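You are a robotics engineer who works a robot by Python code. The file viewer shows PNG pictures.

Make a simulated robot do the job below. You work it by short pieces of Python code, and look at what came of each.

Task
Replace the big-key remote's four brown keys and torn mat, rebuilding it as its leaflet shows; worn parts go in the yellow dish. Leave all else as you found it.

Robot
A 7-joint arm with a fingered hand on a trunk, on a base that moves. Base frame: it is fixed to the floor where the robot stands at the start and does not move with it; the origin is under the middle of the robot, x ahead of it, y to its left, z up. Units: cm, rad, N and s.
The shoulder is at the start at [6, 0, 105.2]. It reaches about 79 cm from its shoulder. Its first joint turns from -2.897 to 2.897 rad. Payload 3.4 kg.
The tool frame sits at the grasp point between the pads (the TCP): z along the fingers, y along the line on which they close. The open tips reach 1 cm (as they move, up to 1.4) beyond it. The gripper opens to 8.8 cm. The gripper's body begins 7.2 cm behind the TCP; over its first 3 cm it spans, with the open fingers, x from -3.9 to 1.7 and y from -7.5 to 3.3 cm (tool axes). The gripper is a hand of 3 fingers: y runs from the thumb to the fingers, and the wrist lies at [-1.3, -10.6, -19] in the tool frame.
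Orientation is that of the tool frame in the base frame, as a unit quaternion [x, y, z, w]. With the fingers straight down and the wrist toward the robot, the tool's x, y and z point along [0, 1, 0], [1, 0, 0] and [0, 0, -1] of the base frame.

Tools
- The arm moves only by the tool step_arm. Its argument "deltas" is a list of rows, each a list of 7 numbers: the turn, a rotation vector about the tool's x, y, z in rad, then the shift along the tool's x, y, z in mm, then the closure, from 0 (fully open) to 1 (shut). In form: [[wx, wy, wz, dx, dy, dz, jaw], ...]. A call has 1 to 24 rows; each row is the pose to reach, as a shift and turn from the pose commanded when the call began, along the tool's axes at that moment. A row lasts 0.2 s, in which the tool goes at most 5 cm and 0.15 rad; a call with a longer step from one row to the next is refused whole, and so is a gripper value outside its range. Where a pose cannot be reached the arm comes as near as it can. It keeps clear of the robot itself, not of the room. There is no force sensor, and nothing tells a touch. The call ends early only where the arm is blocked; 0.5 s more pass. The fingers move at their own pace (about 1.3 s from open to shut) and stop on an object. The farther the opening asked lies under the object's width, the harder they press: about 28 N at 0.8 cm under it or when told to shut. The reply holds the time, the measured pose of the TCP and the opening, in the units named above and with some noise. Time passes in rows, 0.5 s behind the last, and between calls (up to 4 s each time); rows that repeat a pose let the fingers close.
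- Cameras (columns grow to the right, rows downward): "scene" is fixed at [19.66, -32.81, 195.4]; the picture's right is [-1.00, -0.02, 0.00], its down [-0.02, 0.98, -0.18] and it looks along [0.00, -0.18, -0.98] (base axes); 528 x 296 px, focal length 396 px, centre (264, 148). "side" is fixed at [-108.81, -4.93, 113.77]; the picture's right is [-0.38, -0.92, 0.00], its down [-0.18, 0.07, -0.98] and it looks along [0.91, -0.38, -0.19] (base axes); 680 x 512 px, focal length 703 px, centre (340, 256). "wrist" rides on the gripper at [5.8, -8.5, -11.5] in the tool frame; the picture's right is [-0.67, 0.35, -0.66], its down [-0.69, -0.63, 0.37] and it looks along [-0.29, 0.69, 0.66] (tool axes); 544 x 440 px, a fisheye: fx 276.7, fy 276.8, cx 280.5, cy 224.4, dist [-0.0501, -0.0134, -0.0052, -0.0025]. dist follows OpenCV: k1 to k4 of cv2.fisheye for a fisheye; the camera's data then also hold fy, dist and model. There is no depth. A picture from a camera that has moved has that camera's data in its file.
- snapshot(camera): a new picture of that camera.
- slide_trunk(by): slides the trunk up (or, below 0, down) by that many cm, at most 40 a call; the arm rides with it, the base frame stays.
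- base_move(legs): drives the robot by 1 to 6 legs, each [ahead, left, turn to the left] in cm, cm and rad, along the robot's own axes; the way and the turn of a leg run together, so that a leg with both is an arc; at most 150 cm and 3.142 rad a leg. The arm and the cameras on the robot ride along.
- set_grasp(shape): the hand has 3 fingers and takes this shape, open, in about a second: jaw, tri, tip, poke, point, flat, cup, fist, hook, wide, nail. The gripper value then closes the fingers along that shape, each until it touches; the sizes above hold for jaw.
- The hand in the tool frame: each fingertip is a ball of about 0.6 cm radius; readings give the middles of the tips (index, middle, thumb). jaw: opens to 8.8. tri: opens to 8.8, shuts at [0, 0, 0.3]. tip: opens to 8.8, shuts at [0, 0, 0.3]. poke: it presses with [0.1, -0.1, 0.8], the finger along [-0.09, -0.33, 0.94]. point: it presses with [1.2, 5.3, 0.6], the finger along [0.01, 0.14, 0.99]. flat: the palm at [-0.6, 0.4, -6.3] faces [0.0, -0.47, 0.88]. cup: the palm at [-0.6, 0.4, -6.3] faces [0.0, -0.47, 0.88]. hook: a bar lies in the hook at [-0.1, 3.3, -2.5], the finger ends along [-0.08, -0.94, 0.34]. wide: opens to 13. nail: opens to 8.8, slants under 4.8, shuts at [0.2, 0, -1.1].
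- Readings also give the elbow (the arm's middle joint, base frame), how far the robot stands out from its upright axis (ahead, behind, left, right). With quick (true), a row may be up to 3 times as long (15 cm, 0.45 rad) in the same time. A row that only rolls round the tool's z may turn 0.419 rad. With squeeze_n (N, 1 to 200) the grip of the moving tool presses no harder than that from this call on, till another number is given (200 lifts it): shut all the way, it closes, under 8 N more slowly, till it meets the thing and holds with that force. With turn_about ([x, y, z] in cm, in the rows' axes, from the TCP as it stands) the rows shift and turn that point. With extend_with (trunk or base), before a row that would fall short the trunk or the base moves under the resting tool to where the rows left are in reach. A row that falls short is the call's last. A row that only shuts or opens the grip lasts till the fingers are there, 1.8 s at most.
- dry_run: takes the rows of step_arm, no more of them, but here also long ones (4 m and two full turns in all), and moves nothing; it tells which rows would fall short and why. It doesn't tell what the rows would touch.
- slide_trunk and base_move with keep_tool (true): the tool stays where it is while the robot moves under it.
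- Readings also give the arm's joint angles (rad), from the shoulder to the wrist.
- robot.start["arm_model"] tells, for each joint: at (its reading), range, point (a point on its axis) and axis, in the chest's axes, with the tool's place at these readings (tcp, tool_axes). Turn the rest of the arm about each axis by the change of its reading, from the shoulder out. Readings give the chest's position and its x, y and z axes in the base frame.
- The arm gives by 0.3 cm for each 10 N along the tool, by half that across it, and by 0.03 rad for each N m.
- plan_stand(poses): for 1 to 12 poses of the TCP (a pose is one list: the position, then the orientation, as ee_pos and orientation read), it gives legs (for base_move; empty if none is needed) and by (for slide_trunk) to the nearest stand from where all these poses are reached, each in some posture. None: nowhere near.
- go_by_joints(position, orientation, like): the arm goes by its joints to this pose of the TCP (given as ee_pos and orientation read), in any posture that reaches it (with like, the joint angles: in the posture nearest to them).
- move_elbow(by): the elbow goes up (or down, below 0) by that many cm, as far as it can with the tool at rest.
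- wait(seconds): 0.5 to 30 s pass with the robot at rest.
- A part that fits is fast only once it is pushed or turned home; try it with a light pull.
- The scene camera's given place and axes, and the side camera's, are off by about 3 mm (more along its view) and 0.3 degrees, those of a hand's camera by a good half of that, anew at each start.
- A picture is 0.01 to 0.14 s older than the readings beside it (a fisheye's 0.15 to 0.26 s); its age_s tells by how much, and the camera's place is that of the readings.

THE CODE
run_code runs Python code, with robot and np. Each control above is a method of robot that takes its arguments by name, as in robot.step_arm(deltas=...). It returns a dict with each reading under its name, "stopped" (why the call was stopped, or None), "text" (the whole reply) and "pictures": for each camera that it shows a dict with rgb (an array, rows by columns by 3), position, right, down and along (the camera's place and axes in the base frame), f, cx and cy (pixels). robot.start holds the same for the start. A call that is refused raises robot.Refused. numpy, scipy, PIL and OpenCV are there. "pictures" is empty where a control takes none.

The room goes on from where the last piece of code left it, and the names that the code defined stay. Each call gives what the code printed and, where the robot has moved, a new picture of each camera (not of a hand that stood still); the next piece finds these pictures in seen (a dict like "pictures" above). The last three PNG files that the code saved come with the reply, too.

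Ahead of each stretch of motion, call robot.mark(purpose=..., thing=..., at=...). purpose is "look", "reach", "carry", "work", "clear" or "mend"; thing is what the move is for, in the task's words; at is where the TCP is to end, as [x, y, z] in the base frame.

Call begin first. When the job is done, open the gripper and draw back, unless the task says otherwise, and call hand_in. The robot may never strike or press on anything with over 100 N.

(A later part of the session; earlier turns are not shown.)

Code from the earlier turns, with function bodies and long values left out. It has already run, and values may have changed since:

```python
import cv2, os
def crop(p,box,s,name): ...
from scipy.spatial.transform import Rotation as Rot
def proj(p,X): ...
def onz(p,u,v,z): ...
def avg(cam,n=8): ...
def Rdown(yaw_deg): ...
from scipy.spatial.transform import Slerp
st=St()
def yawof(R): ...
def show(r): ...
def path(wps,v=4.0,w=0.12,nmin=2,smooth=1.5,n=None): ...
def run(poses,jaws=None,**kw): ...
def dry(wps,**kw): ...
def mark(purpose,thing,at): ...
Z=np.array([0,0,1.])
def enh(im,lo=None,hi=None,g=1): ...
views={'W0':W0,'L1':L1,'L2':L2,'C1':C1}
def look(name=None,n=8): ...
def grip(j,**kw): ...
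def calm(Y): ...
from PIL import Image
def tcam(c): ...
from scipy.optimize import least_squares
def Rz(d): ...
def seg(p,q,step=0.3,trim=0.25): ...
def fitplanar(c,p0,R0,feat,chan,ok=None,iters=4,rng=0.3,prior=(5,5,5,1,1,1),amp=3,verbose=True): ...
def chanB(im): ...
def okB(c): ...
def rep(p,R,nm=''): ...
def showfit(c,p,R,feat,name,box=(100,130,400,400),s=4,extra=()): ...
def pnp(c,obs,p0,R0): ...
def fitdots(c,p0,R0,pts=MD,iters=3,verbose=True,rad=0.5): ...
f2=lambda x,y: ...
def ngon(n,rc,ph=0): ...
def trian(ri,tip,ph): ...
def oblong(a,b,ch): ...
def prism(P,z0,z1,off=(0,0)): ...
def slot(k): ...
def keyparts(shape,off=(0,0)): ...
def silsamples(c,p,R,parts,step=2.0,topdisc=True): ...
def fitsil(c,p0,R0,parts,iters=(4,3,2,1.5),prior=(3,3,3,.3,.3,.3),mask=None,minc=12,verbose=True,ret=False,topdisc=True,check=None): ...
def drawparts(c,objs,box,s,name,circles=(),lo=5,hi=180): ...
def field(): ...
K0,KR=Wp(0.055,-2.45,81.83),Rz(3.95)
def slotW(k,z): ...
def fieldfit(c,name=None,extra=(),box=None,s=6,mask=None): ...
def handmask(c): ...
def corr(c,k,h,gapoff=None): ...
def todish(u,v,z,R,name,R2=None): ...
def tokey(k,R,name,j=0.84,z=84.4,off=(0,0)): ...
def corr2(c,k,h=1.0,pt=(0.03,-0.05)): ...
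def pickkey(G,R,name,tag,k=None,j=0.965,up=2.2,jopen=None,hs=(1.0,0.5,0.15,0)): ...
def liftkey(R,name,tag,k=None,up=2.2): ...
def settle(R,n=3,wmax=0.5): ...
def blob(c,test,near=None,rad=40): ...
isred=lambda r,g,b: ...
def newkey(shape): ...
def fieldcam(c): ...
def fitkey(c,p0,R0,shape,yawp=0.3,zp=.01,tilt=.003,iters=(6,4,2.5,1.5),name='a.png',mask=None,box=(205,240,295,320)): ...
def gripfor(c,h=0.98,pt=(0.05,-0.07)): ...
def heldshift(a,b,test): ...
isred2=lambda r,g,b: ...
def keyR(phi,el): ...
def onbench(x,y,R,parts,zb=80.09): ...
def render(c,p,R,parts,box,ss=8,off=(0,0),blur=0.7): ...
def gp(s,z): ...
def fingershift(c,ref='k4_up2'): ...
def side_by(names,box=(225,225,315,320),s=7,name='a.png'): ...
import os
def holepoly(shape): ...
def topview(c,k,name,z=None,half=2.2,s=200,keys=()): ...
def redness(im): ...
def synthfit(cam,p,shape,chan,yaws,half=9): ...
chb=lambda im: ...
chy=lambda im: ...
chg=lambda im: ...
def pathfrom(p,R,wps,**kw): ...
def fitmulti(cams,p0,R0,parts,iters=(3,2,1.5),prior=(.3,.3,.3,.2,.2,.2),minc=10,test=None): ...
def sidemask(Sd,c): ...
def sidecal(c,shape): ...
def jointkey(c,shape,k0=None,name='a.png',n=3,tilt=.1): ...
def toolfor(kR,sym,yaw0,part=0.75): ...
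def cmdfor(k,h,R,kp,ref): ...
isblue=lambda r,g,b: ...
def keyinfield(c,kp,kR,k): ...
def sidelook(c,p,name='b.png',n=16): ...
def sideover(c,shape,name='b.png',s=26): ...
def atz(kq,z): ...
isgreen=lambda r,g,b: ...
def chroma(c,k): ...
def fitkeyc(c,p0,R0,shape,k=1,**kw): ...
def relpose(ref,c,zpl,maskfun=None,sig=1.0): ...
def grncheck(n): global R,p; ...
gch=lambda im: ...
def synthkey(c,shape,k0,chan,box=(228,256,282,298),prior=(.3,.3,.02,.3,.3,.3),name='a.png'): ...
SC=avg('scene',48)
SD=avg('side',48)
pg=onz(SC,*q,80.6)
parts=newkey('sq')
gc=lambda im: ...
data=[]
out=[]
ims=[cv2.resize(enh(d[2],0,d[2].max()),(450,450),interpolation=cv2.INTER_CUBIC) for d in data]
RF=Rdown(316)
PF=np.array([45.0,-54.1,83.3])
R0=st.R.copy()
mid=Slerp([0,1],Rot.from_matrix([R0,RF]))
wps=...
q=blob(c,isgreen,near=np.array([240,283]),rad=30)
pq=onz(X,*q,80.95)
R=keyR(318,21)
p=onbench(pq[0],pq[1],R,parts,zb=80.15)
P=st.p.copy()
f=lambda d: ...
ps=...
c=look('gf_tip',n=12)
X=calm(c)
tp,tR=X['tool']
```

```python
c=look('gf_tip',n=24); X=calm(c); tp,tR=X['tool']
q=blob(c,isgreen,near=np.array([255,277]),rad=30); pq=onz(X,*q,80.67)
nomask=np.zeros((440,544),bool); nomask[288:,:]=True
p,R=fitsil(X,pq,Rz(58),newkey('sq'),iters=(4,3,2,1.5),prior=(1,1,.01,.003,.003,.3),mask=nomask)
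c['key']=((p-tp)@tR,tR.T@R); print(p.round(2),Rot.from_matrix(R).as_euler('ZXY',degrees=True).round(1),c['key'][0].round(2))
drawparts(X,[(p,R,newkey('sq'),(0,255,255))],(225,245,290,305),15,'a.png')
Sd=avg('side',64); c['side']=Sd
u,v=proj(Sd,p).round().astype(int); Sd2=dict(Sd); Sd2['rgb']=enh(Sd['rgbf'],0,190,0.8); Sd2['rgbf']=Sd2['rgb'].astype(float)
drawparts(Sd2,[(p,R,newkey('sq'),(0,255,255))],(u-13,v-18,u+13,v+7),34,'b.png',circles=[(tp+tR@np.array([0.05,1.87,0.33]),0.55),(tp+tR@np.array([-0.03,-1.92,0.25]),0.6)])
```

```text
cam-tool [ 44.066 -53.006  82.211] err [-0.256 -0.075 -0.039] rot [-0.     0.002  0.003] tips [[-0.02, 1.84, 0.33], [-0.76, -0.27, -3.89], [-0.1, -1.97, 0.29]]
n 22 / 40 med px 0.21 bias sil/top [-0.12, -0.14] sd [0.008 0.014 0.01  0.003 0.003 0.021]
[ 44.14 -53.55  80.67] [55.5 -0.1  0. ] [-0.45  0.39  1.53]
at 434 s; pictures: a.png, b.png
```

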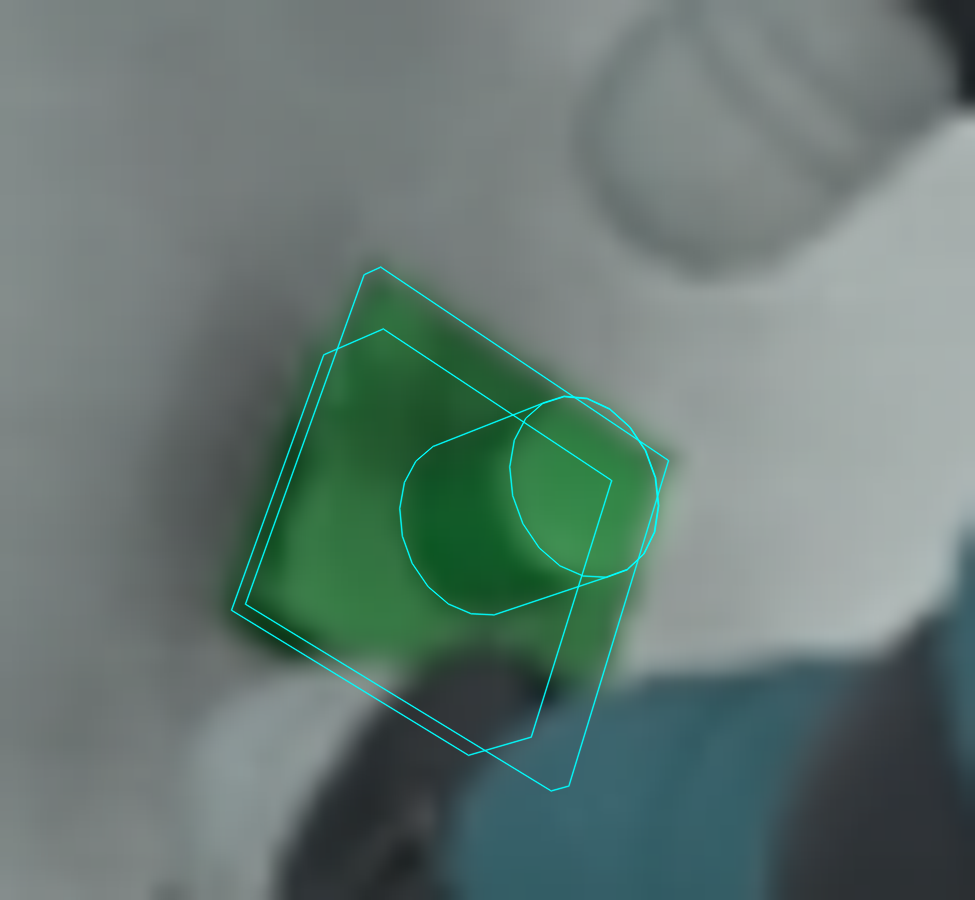

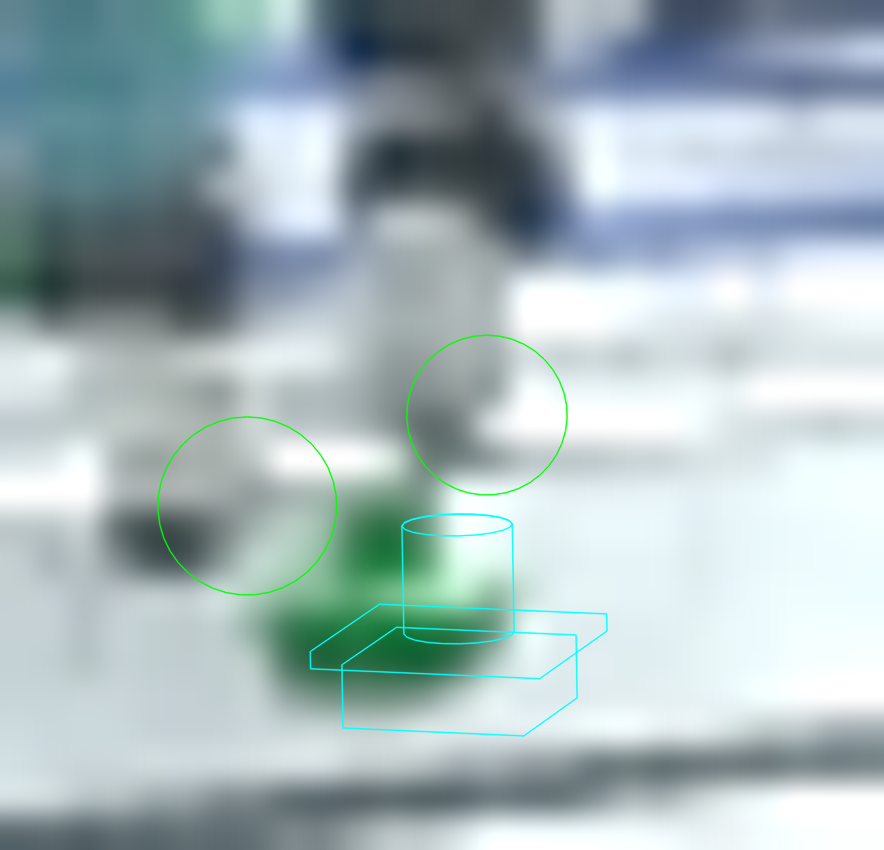

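```python
RG=Rdown(305)@Rot.from_rotvec([-0.05,0,0]).as_matrix(); print(RG[:,1])
G=st.p+(p-tp)-RG@np.array([0.10,-0.07,0.95]); print(G)
mark('reach','new green key',G)
ps=path([(G+0.5*Z,RG),(G,RG)],v=0.35,w=0.06)
run(ps,0.85)
c=look('g2_down',n=12)
def g2check(c,ref='gf_tip'):
    global p,R
    tp0,tR0=calm(views[ref])['tool']; pw=tp0+tR0@views[ref]['key'][0]; Rw=tR0@views[ref]['key'][1]
    tp,tR,nn,rms=relpose(views[ref],c,80.33,lambda X:(X[:,1]>-72)&(X[:,1]<-42)&(X[:,0]>33))
    k=(pw-tp)@tR; print('by background: tcp',tp.round(2),'key in tool',k.round(2),nn,round(rms,3))
    X=calm(c); tp,tR=X['tool']; zz=(tp+tR@k)
    p,R=fitkeyc(c,zz,Rw,'sq',yawp=0.05,iters=(3,2,1.5))
g2check(c)
```

```text
[ 0.573 -0.818  0.05 ]
[ 44.221 -53.599  81.668]
t 435.9 p [ 44.13 -53.57  81.71] err [-0.091  0.029  0.042] rerr [ 0.004  0.    -0.001] yaw -54.9 w 1.13 stop None q [-1.299, 0.525, -0.62, 2.306, -0.393, -0.314, 0.7] chest [16.57, -17.14, 105.15]
cam-tool [ 44.009 -53.594  81.59 ] err [-0.212  0.005 -0.077] rot [0.003 0.001 0.002] tips [[-0.03, 1.18, 0.39], [-0.73, -0.23, -3.98], [0.05, -1.42, 0.37]]
by background: tcp [ 43.97 -53.63  81.8 ] key in tool [ 0.18 -0.03  1.13] 4317 0.056
n [41] med 0.11 sd [0.006 0.01  0.01  0.003 0.003 0.009]
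key [ 44.22 -53.47  80.52] yaw [54.3 -0.1  0. ] in tool [ 0.19 -0.06  1.13] at .9 [ 0.29 -0.21  0.9 ]
at 436 s; pictures: scene, wrist, side, a.png
```

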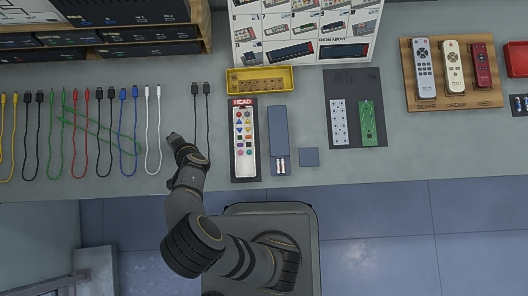

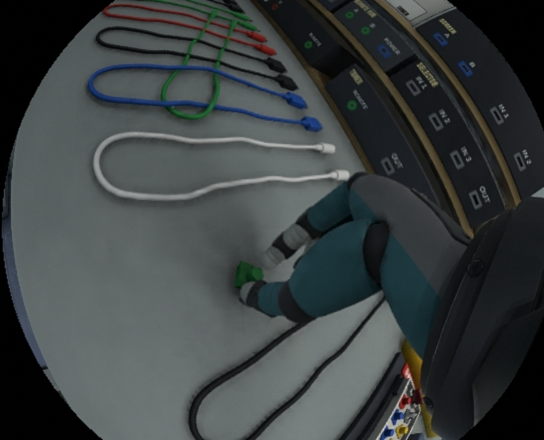

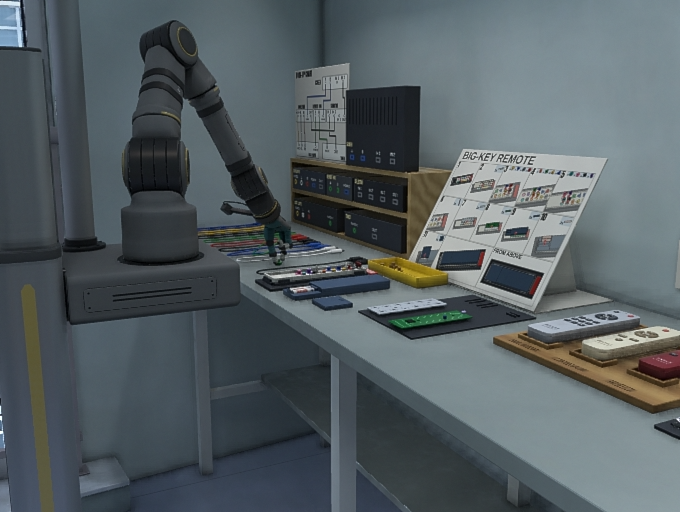

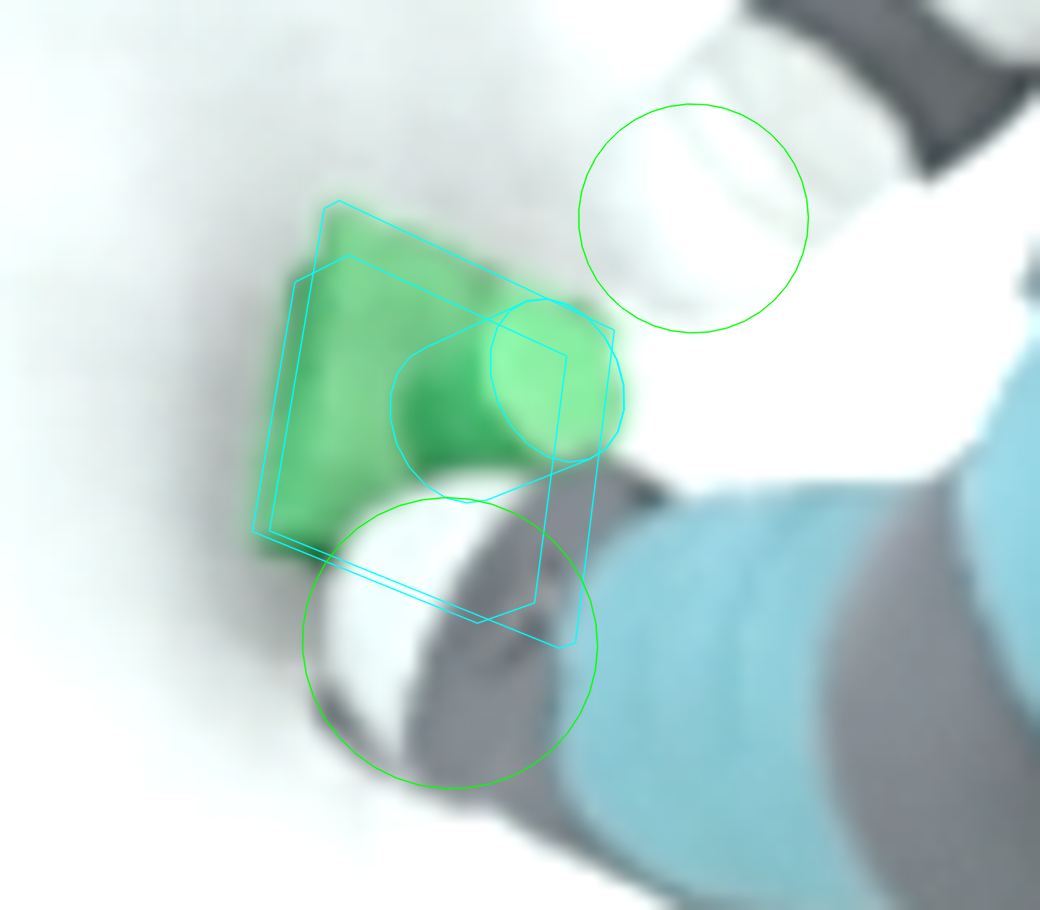

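```python
G=st.p+RG@np.array([0.10,-0.04,0.13])
run([(G,RG),(G,RG)])
c=look('g2_down2',n=12)
g2check(c,'g2_down')
```

```text
t 436.6 p [ 44.19 -53.46  81.37] err [-0.094  0.054 -0.166] rerr [ 0.002 -0.    -0.001] yaw -54.9 w 1.13 stop None q [-1.302, 0.532, -0.618, 2.304, -0.387, -0.316, 0.7] chest [16.57, -17.14, 105.15]
cam-tool [ 43.996 -53.667  81.433] err [-0.288 -0.153 -0.103] rot [0.002 0.    0.001] tips [[-0.03, 1.18, 0.39], [-0.73, -0.23, -3.98], [0.05, -1.42, 0.37]]
by background: tcp [ 44.14 -53.45  81.53] key in tool [0.05 0.01 1.01] 4764 0.035
n [39] med 0.11 sd [0.006 0.01  0.01  0.003 0.003 0.011]
key [ 44.17 -53.6   80.39] yaw [55.  -0.1  0. ] in tool [0.05 0.02 1.01] at .9 [ 0.1  -0.05  0.9 ]
at 437 s; pictures: scene, wrist, side, a.png
```

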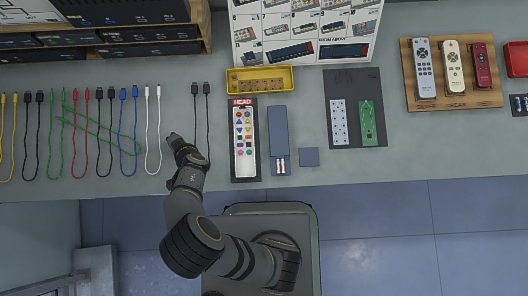

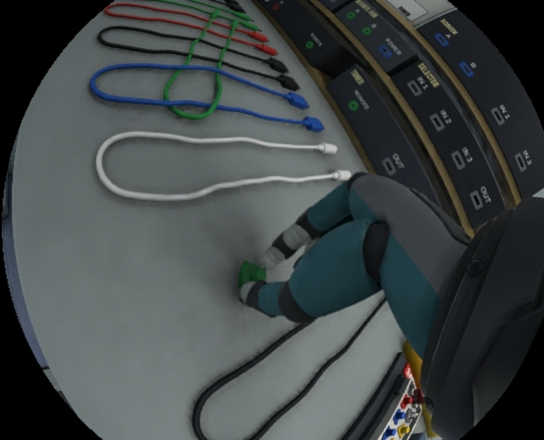

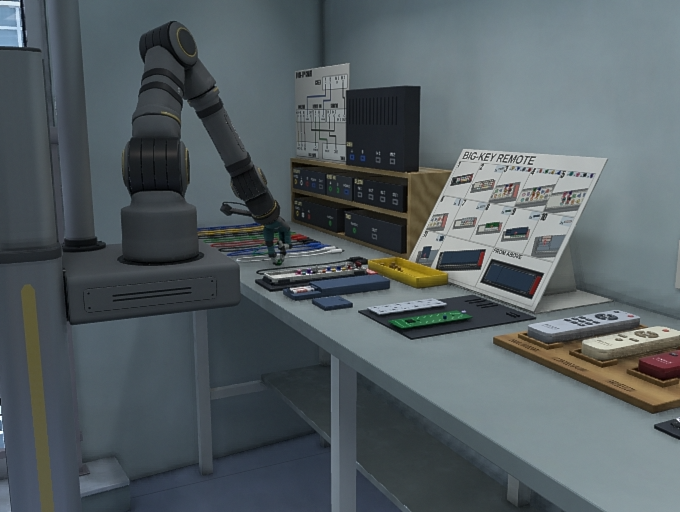

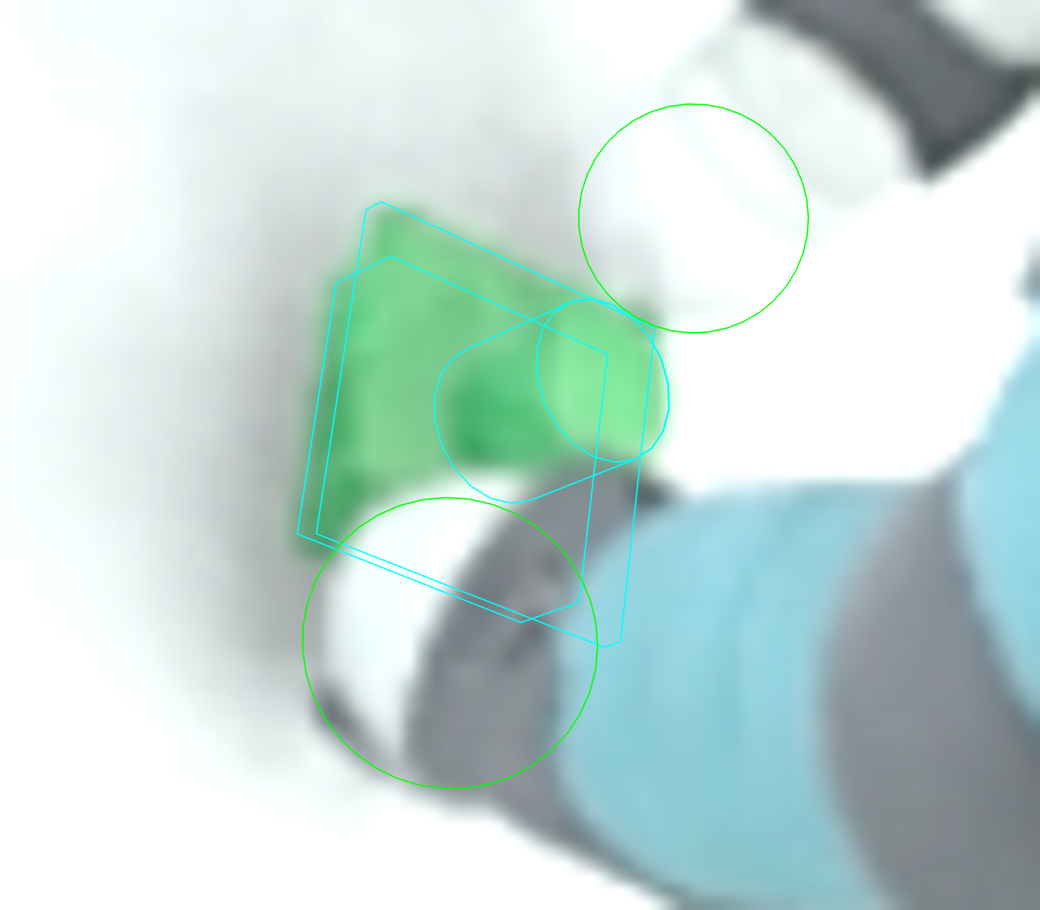

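```python
grip(0.98,squeeze_n=2.5)
c0=look('g2_grip',n=12)
k0=(atz(views['g2_down2']['key'][0],0.9),views['g2_down2']['key'][1])
k1=synthkey(c0,'sq',k0,gch,name=None,prior=(.3,.3,.01,.2,.2,.2))
G=st.p.copy(); mark('carry','new green key',G+0.55*Z)
run([(G+h*Z,RG) for h in(0.15,0.35,0.5,0.55)])
c=look('g2_up',n=16)
k2=synthkey(c,'sq',k1,gch,prior=(.3,.3,.01,.2,.2,.2))
side_by(['g2_down2','g2_grip','g2_up'],box=(225,245,285,305),s=9,name='b.png'); os.remove('tmp.png')
```

```text
t 437.9 p [ 44.19 -53.45  81.4 ] err [-0.094  0.064 -0.136] rerr [ 0.002 -0.    -0.001] yaw -54.9 w 0.79 stop None q [-1.302, 0.531, -0.618, 2.304, -0.387, -0.316, 0.7] chest [16.57, -17.14, 105.15]
cam-tool [ 43.99  -53.659  81.464] err [-0.294 -0.144 -0.072] rot [0.002 0.    0.001] tips [[0.1, 0.84, 0.36], [-0.68, -0.3, -4.3], [0.02, -0.9, 0.18]]
cost 17.4 in tool [0.1  0.02 0.9 ] axis [-0.061  0.037 -0.997] ZXY [51.4 -1.6 -3.2] sd [0.005 0.008 0.01  0.022 0.016 0.014]
t 438.9 p [ 44.26 -53.6   81.98] err [-0.024 -0.086 -0.106] rerr [ 0.002 -0.    -0.001] yaw -54.9 w 0.79 stop None q [-1.3, 0.513, -0.62, 2.307, -0.394, -0.304, 0.696] chest [16.57, -17.14, 105.15]
cam-tool [ 43.986 -53.545  81.881] err [-0.298 -0.031 -0.204] rot [ 0.004  0.    -0.001] tips [[0.1, 0.84, 0.36], [-0.68, -0.3, -4.3], [0.02, -0.9, 0.18]]
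cost 24.4 in tool [0.12 0.02 0.9 ] axis [-0.078  0.075 -0.994] ZXY [49.1  0.5 -4.8] sd [0.005 0.008 0.01  0.021 0.015 0.013]
at 439 s; pictures: scene, wrist, side, a.png, b.png
```

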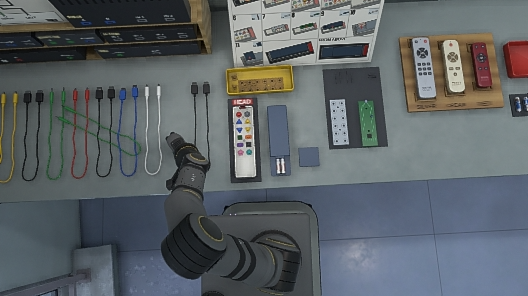

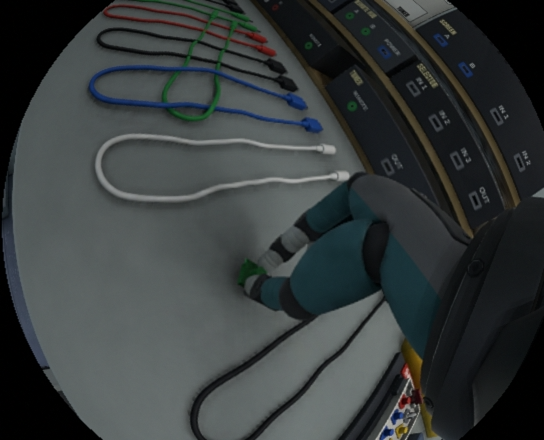

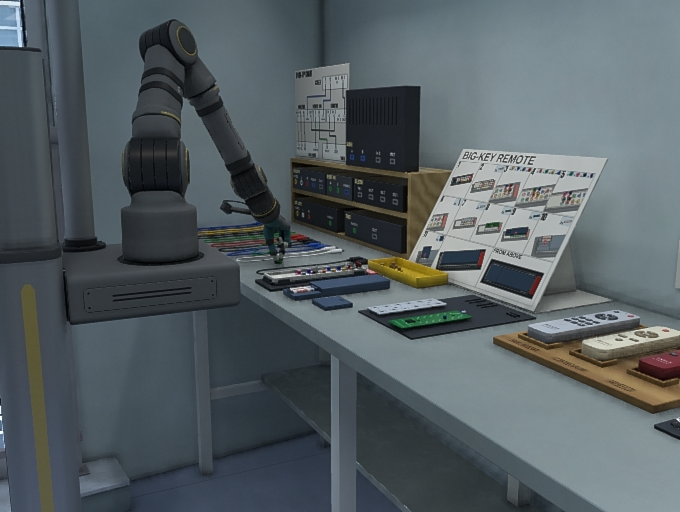

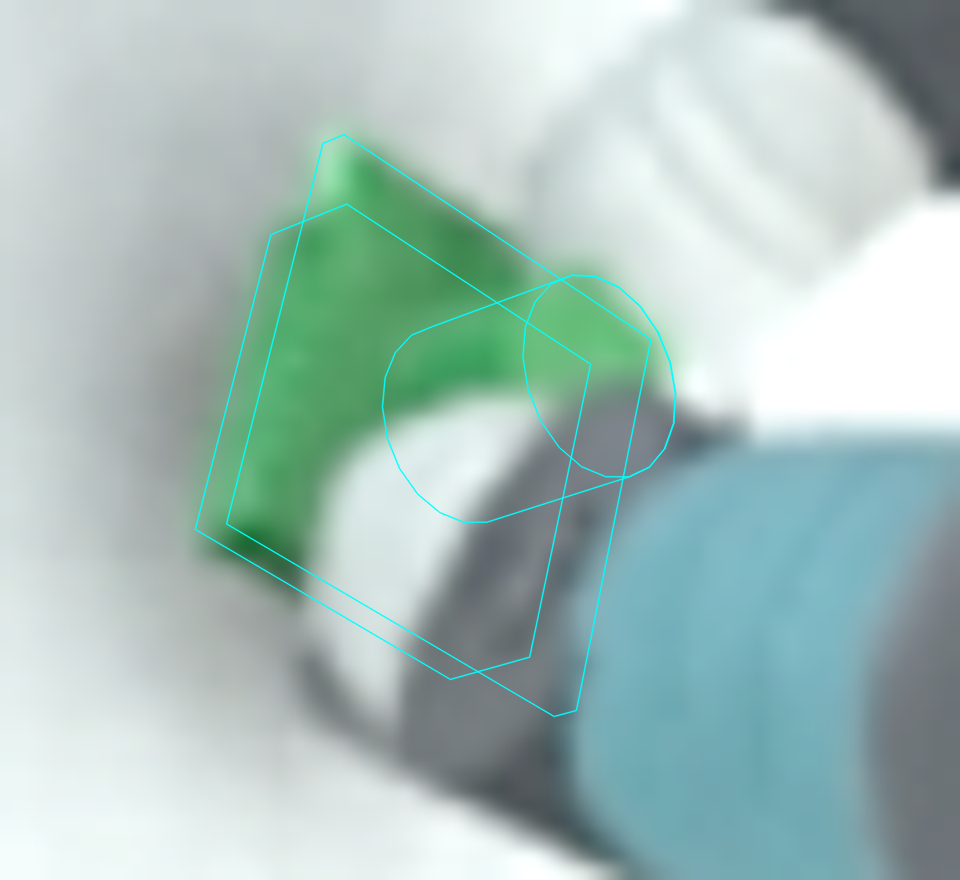

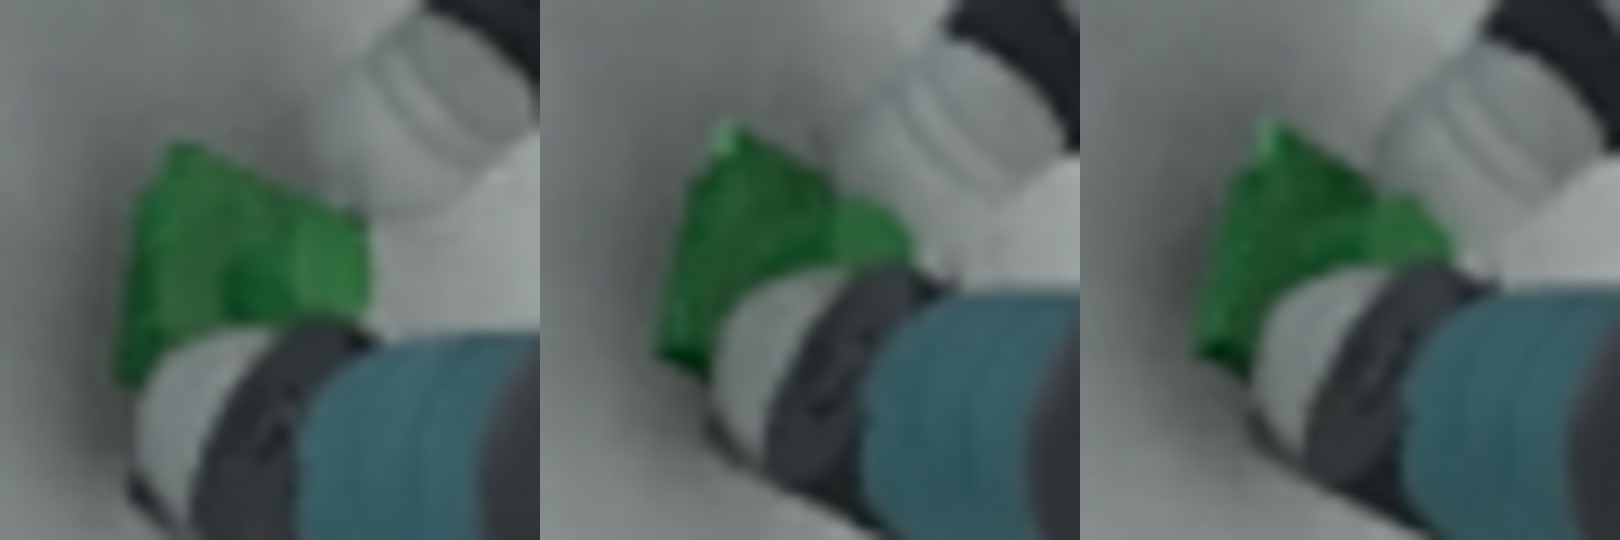

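```python
r=robot.wait(seconds=2.0); show(r)
c=look('g2_up2',n=16)
k3=synthkey(c,'sq',k2,gch,prior=(.3,.3,.01,.2,.2,.2),name=None)
side_by(['g2_grip','g2_up','g2_up2'],box=(225,245,285,305),s=9,name='b.png'); os.remove('tmp.png')
kp,kR=k3
RI=toolfor(kR,90,253,part=0.6); print(yawof(RI),RI[:,2])
T=cmdfor((1,3),1.3,RI,kp,'grn_over'); print(T)
P=st.p.copy(); mid=Slerp([0,1],Rot.from_matrix([RG,RI]))
wps=[(P+np.array([-0.6,-0.1,1.4]),RG),(P+np.array([-5,-1.3,2.7]),mid(0.25).as_matrix()),(T+np.array([4.5,0.3,0.9]),mid(0.85).as_matrix()),(T+np.array([0.7,0,0.7]),RI),(T,RI)]
r=dry(wps,v=2.4,w=0.1); ps=path(wps,v=2.4,w=0.1); print(len(ps)); print(np.round([p for p,_ in ps],1))
```

```text
t 440.9 p [ 44.27 -53.6   81.99] err [-0.014 -0.086 -0.096] rerr [ 0.002 -0.    -0.001] yaw -54.9 w 0.79 stop None q [-1.3, 0.511, -0.62, 2.307, -0.394, -0.304, 0.696] chest [16.57, -17.14, 105.15]
cam-tool [ 43.989 -53.547  81.893] err [-0.295 -0.033 -0.193] rot [ 0.003  0.    -0.001] tips [[0.1, 0.84, 0.36], [-0.68, -0.3, -4.3], [0.02, -0.9, 0.18]]
cost 26.3 in tool [0.12 0.02 0.9 ] axis [-0.067  0.078 -0.995] ZXY [49.   0.8 -4.2] sd [0.005 0.008 0.01  0.021 0.016 0.013]
-99.83430493913441 [-0.048 -0.039 -0.998]
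[ 26.736 -56.8    84.063]
12 every row is in reach
fingertips at the last pose, as now bent (base frame): [[26.6, -57.7, 83.7], [26.2, -56.3, 88.3], [26.8, -56.0, 83.7]]
12
[[ 44.  -53.5  82.9]
 [ 43.  -53.8  83.9]
 [ 40.9 -54.4  84.6]
 [ 38.8 -54.9  84.8]
 [ 37.2 -55.3  84.9]
 [ 35.8 -55.7  84.9]
 [ 34.4 -56.   84.9]
 [ 32.8 -56.3  85. ]
 [ 31.1 -56.5  85. ]
 [ 28.8 -56.7  84.9]
 [ 27.3 -56.8  84.7]
 [ 26.7 -56.8  84.1]]
at 441 s; pictures: scene, wrist, side, b.png
```

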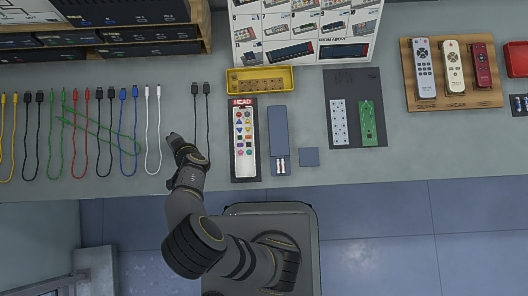

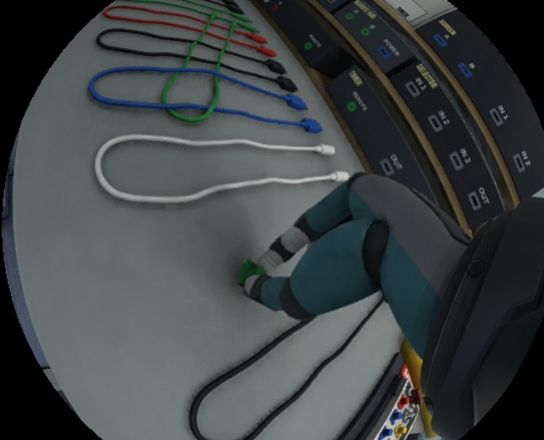

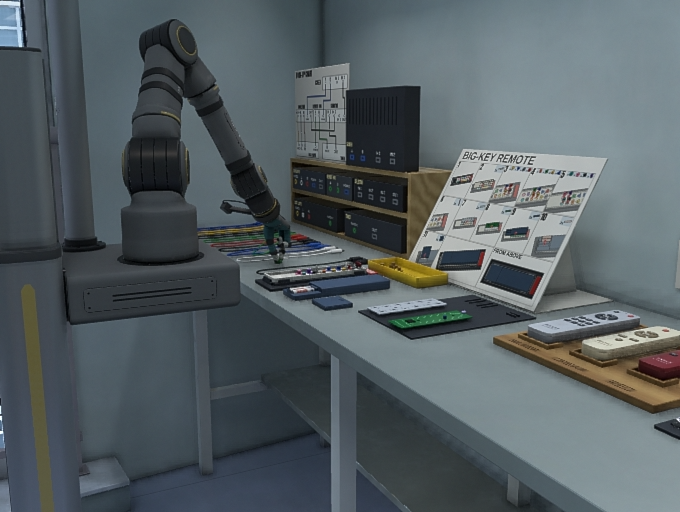

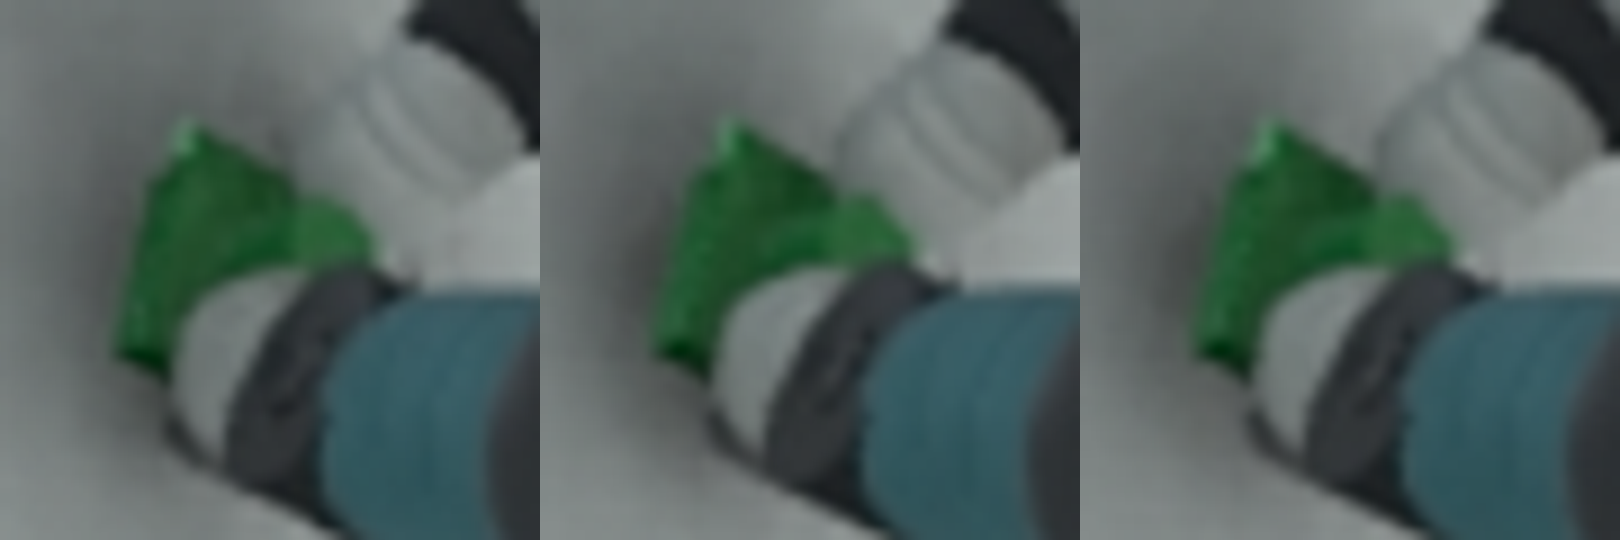

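```python
mark('carry','new green key',T-1.25*Z)
ps=ps[:-1]+[(T+np.array([0.05,0,0.25]),RI),(T,RI)]
run(ps)
c=look('g2_over',n=12); X=calm(c); tp,tR=X['tool']
fieldfit(c,'a.png',extra=[(tp+tR@kp,tR@kR,newkey('sq'),(0,255,255))],box=(200,235,310,335),s=10)
keyinfield(c,kp,kR,(1,3))
side_by(['g2_up2','g2_over'],box=(225,245,285,305),s=11,name='b.png'); os.remove('tmp.png')
```

```text
t 443.8 p [ 26.59 -56.87  84.04] err [-0.146 -0.07  -0.023] rerr [-0.001 -0.002  0.002] yaw -99.9 w 0.81 stop None q [-1.566, 0.569, -1.141, 2.489, 0.082, -0.089, 0.737] chest [16.56, -17.14, 105.15]
cam-tool [ 26.595 -56.809  83.862] err [-0.141 -0.009 -0.201] rot [ 0.001 -0.004  0.   ] tips [[0.06, 0.79, 0.26], [-0.61, -0.39, -4.43], [0.15, -0.88, 0.25]]
n 352 / 603 med px 0.29 bias sil/top [0.0, -0.0] sd [0.007 0.006 0.01  0.001 0.002 0.001]
field-K0 [-0.18  0.01 -0.18] | TCP in field [1.16 1.22 2.3 ] yaw 256.03 | tips [[1.01, 0.43, 2.07], [1.51, 2.03, 2.0]]
flange top [-0.02 -0.02  1.4 ] cap bottom [-0.   -0.    0.96] ZXY [-0.2  1.3 -1.9]
at 444 s; pictures: scene, wrist, side, a.png, b.png
```

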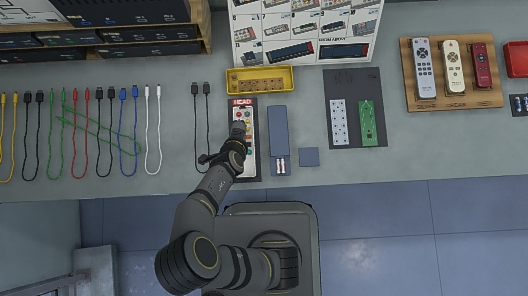

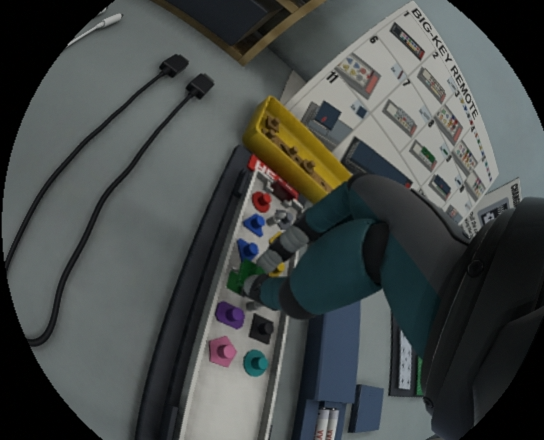

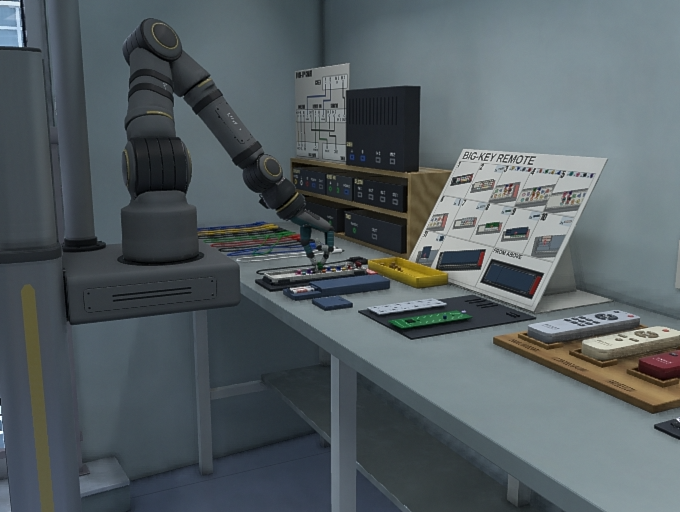

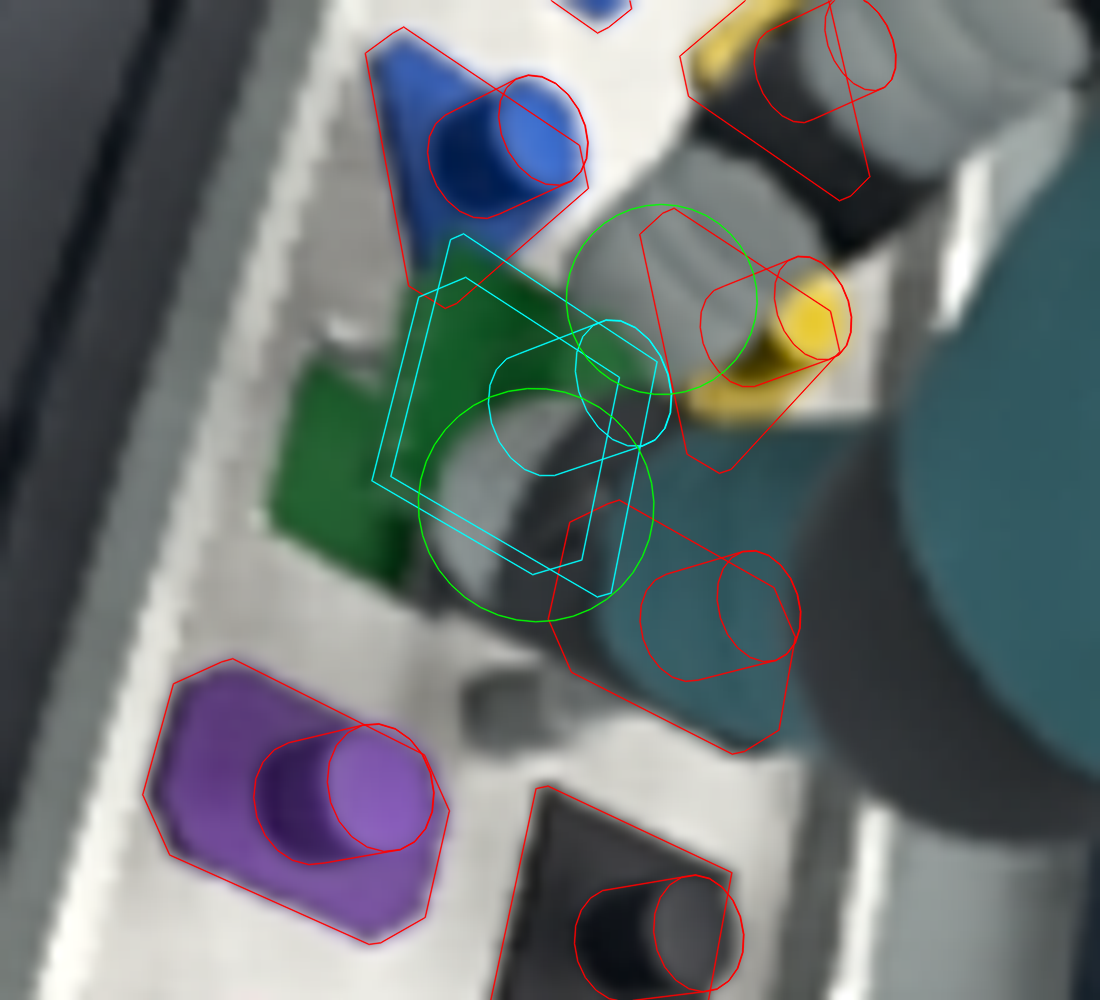

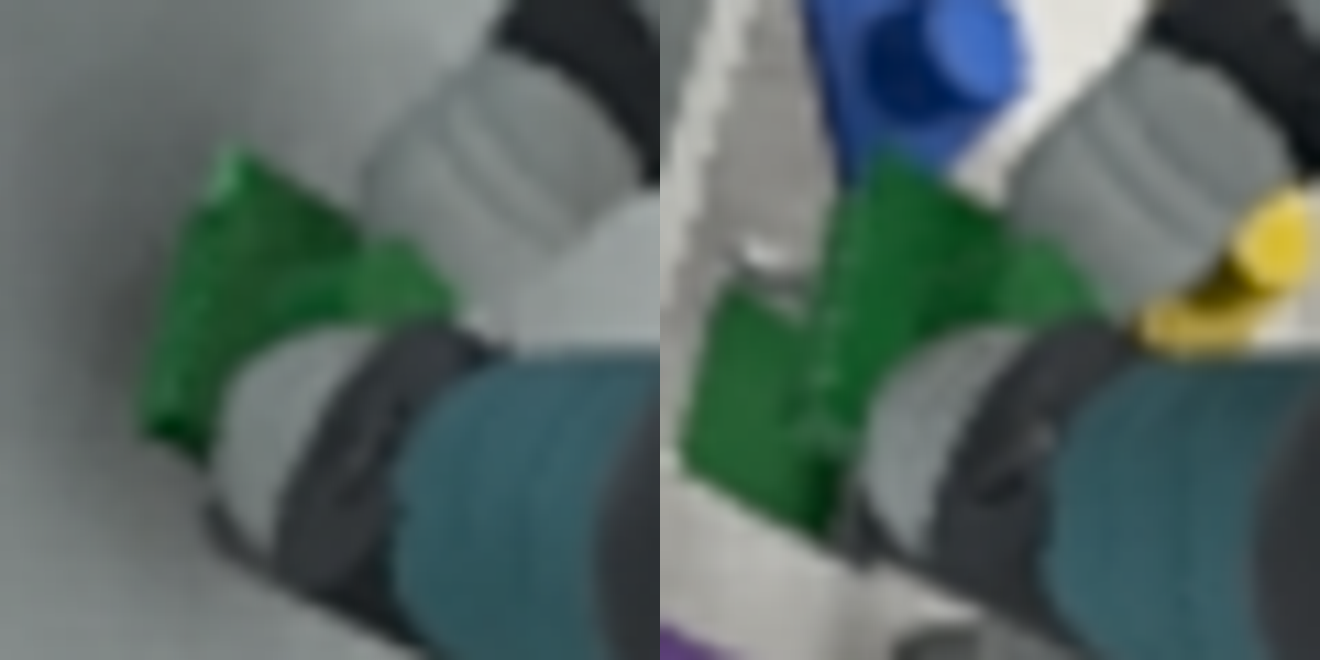

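```python
P0=st.p.copy()
run([(P0+np.array([0,0,-h]),RI) for h in(0.18,0.45,0.66,0.72)])
c=look('g2_over2',n=12); X=calm(c); tp,tR=X['tool']
fieldfit(c,'a.png',extra=[(tp+tR@kp,tR@kR,newkey('sq'),(0,255,255))],box=(215,245,290,315),s=14)
q,Rk=keyinfield(c,kp,kR,(1,3))
topview(c,(1,3),'b.png',half=2.0,s=200);
```

```text
t 444.8 p [ 26.68 -56.85  83.32] err [-0.056 -0.05  -0.023] rerr [ 0.001 -0.004  0.002] yaw -99.9 w 0.81 stop None q [-1.529, 0.585, -1.101, 2.485, 0.086, -0.112, 0.745] chest [16.56, -17.14, 105.15]
cam-tool [ 26.534 -56.894  83.303] err [-0.202 -0.094 -0.04 ] rot [ 0.    -0.005  0.002] tips [[0.06, 0.79, 0.26], [-0.61, -0.39, -4.43], [0.15, -0.88, 0.25]]
n 342 / 616 med px 0.3 bias sil/top [0.1, -0.1] sd [0.006 0.006 0.009 0.001 0.002 0.001]
field-K0 [-0.17  0.05 -0.18] | TCP in field [1.16 1.16 1.66] yaw 256.07 | tips [[1.02, 0.37, 1.43], [1.51, 1.96, 1.36]]
flange top [-0.02 -0.08  0.76] cap bottom [-0.   -0.07  0.32] ZXY [-0.1  1.3 -1.8]
at 445 s; pictures: scene, wrist, side, a.png, b.png
```

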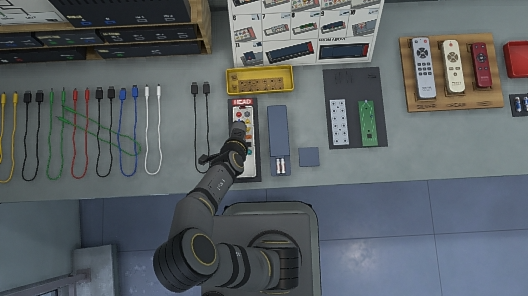

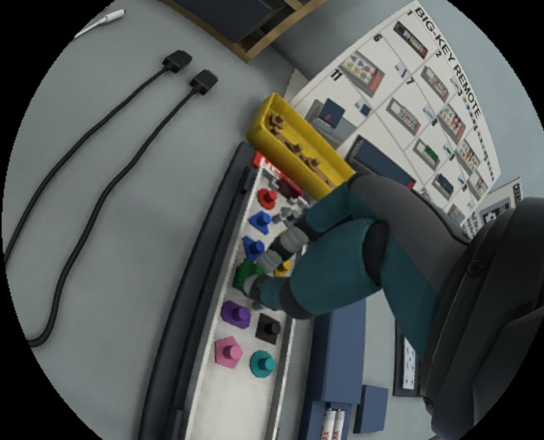

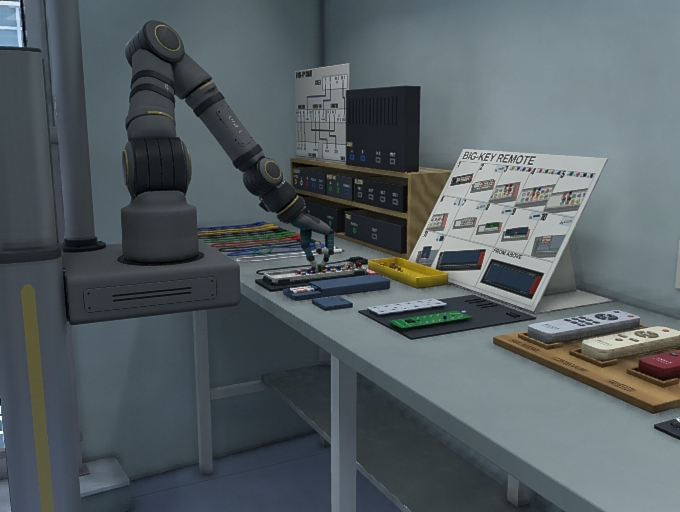

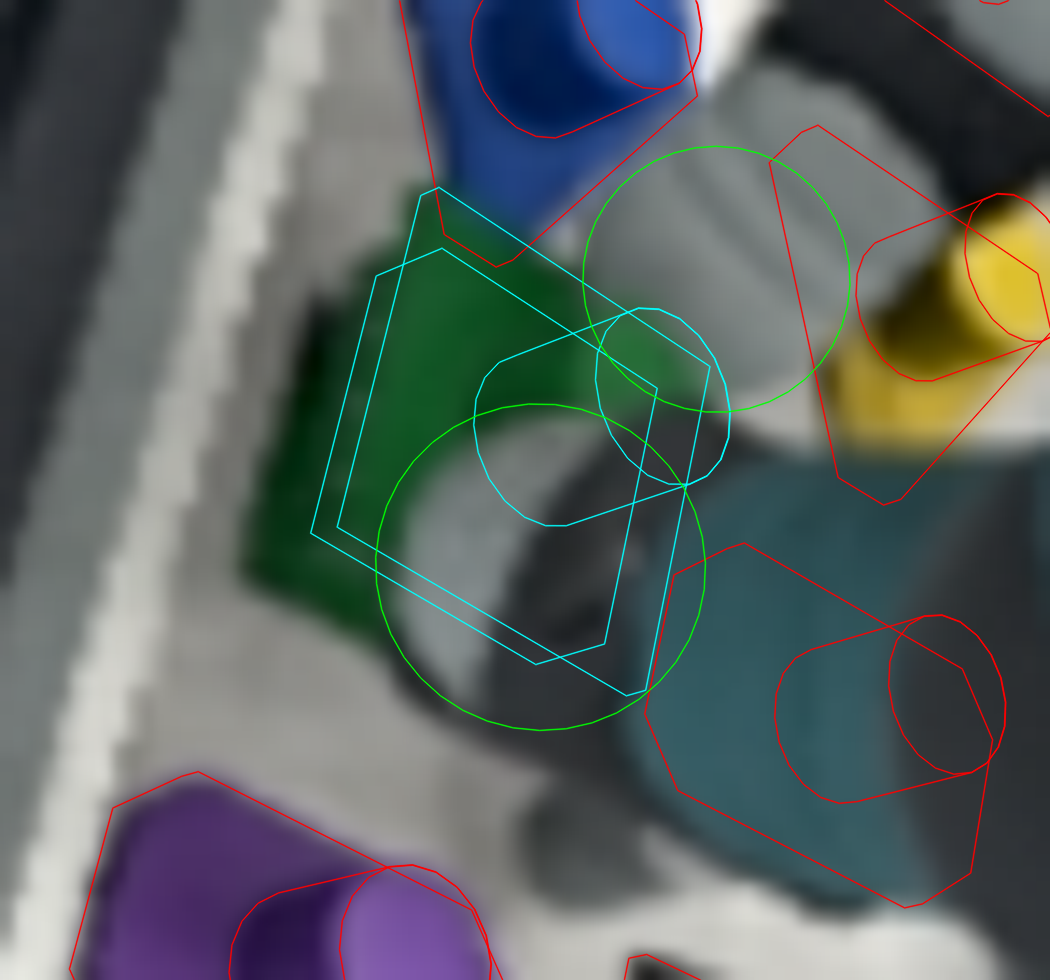

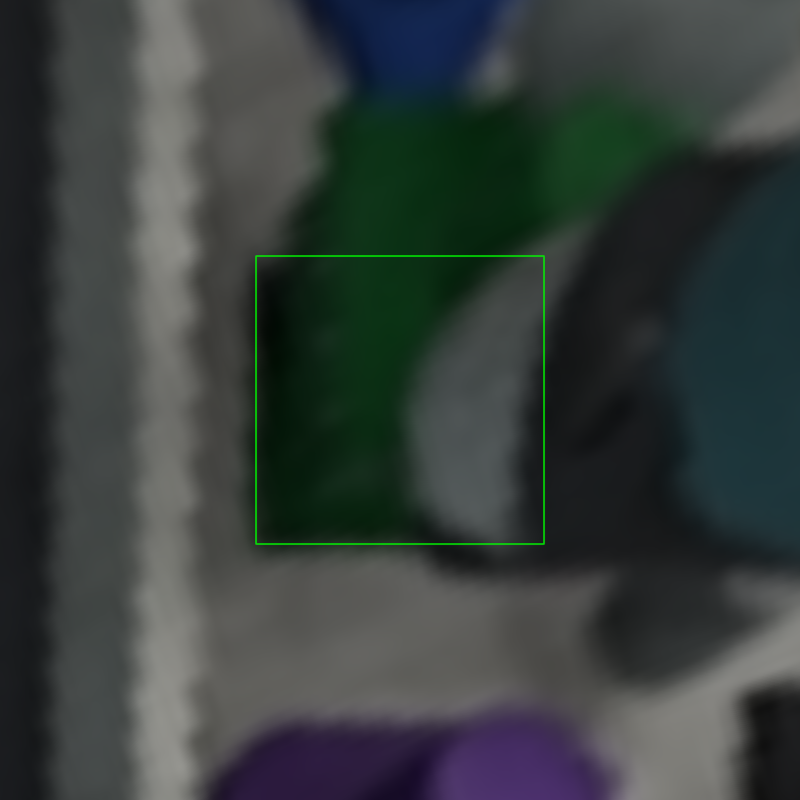

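```python
P0=st.p.copy(); d=np.array([-0.01,0.09,0])
run([(P0+KR@(d*a+np.array([0,0,-h])),RI) for a,h in((1,0.1),(1,0.25),(1,0.42),(1,0.56),(1,0.62))])
c=look('g2_in',n=12); X=calm(c); tp,tR=X['tool']
fieldfit(c,None); p,R=c['fieldpose']
q,Rk=keyinfield(c,kp,kR,(1,3))
drawparts(X,[(p,R,field(),(255,0,0)),(p+R@np.r_[slot((1,3)),0],R,keyparts('sq'),(0,255,255))],(215,245,290,315),14,'a.png')
side_by(['g2_over2','g2_in'],box=(225,245,285,305),s=11,name='b.png'); os.remove('tmp.png')
```

```text
t 445.8 p [ 26.63 -56.92  82.75] err [-0.09  -0.209  0.027] rerr [ 0.001 -0.004  0.002] yaw -99.9 w 0.79 stop None q [-1.499, 0.604, -1.065, 2.484, 0.091, -0.133, 0.754] chest [16.56, -17.13, 105.15]
cam-tool [ 26.57  -56.811  82.745] err [-0.151 -0.101  0.021] rot [-0.    -0.004  0.002] tips [[0.06, 0.79, 0.26], [-0.61, -0.39, -4.43], [0.09, -0.79, 0.14]]
n 362 / 625 med px 0.3 bias sil/top [0.02, -0.22] sd [0.006 0.005 0.008 0.001 0.002 0.001]
field-K0 [-0.07 -0.02 -0.04] | TCP in field [1.06 1.23 0.96] yaw 256.01 | tips [[0.92, 0.44, 0.73], [1.33, 1.97, 0.78]]
flange top [-0.12 -0.01  0.06] cap bottom [-0.1   0.   -0.38] ZXY [-0.2  1.4 -1.9]
at 446 s; pictures: scene, wrist, side, a.png, b.png
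```

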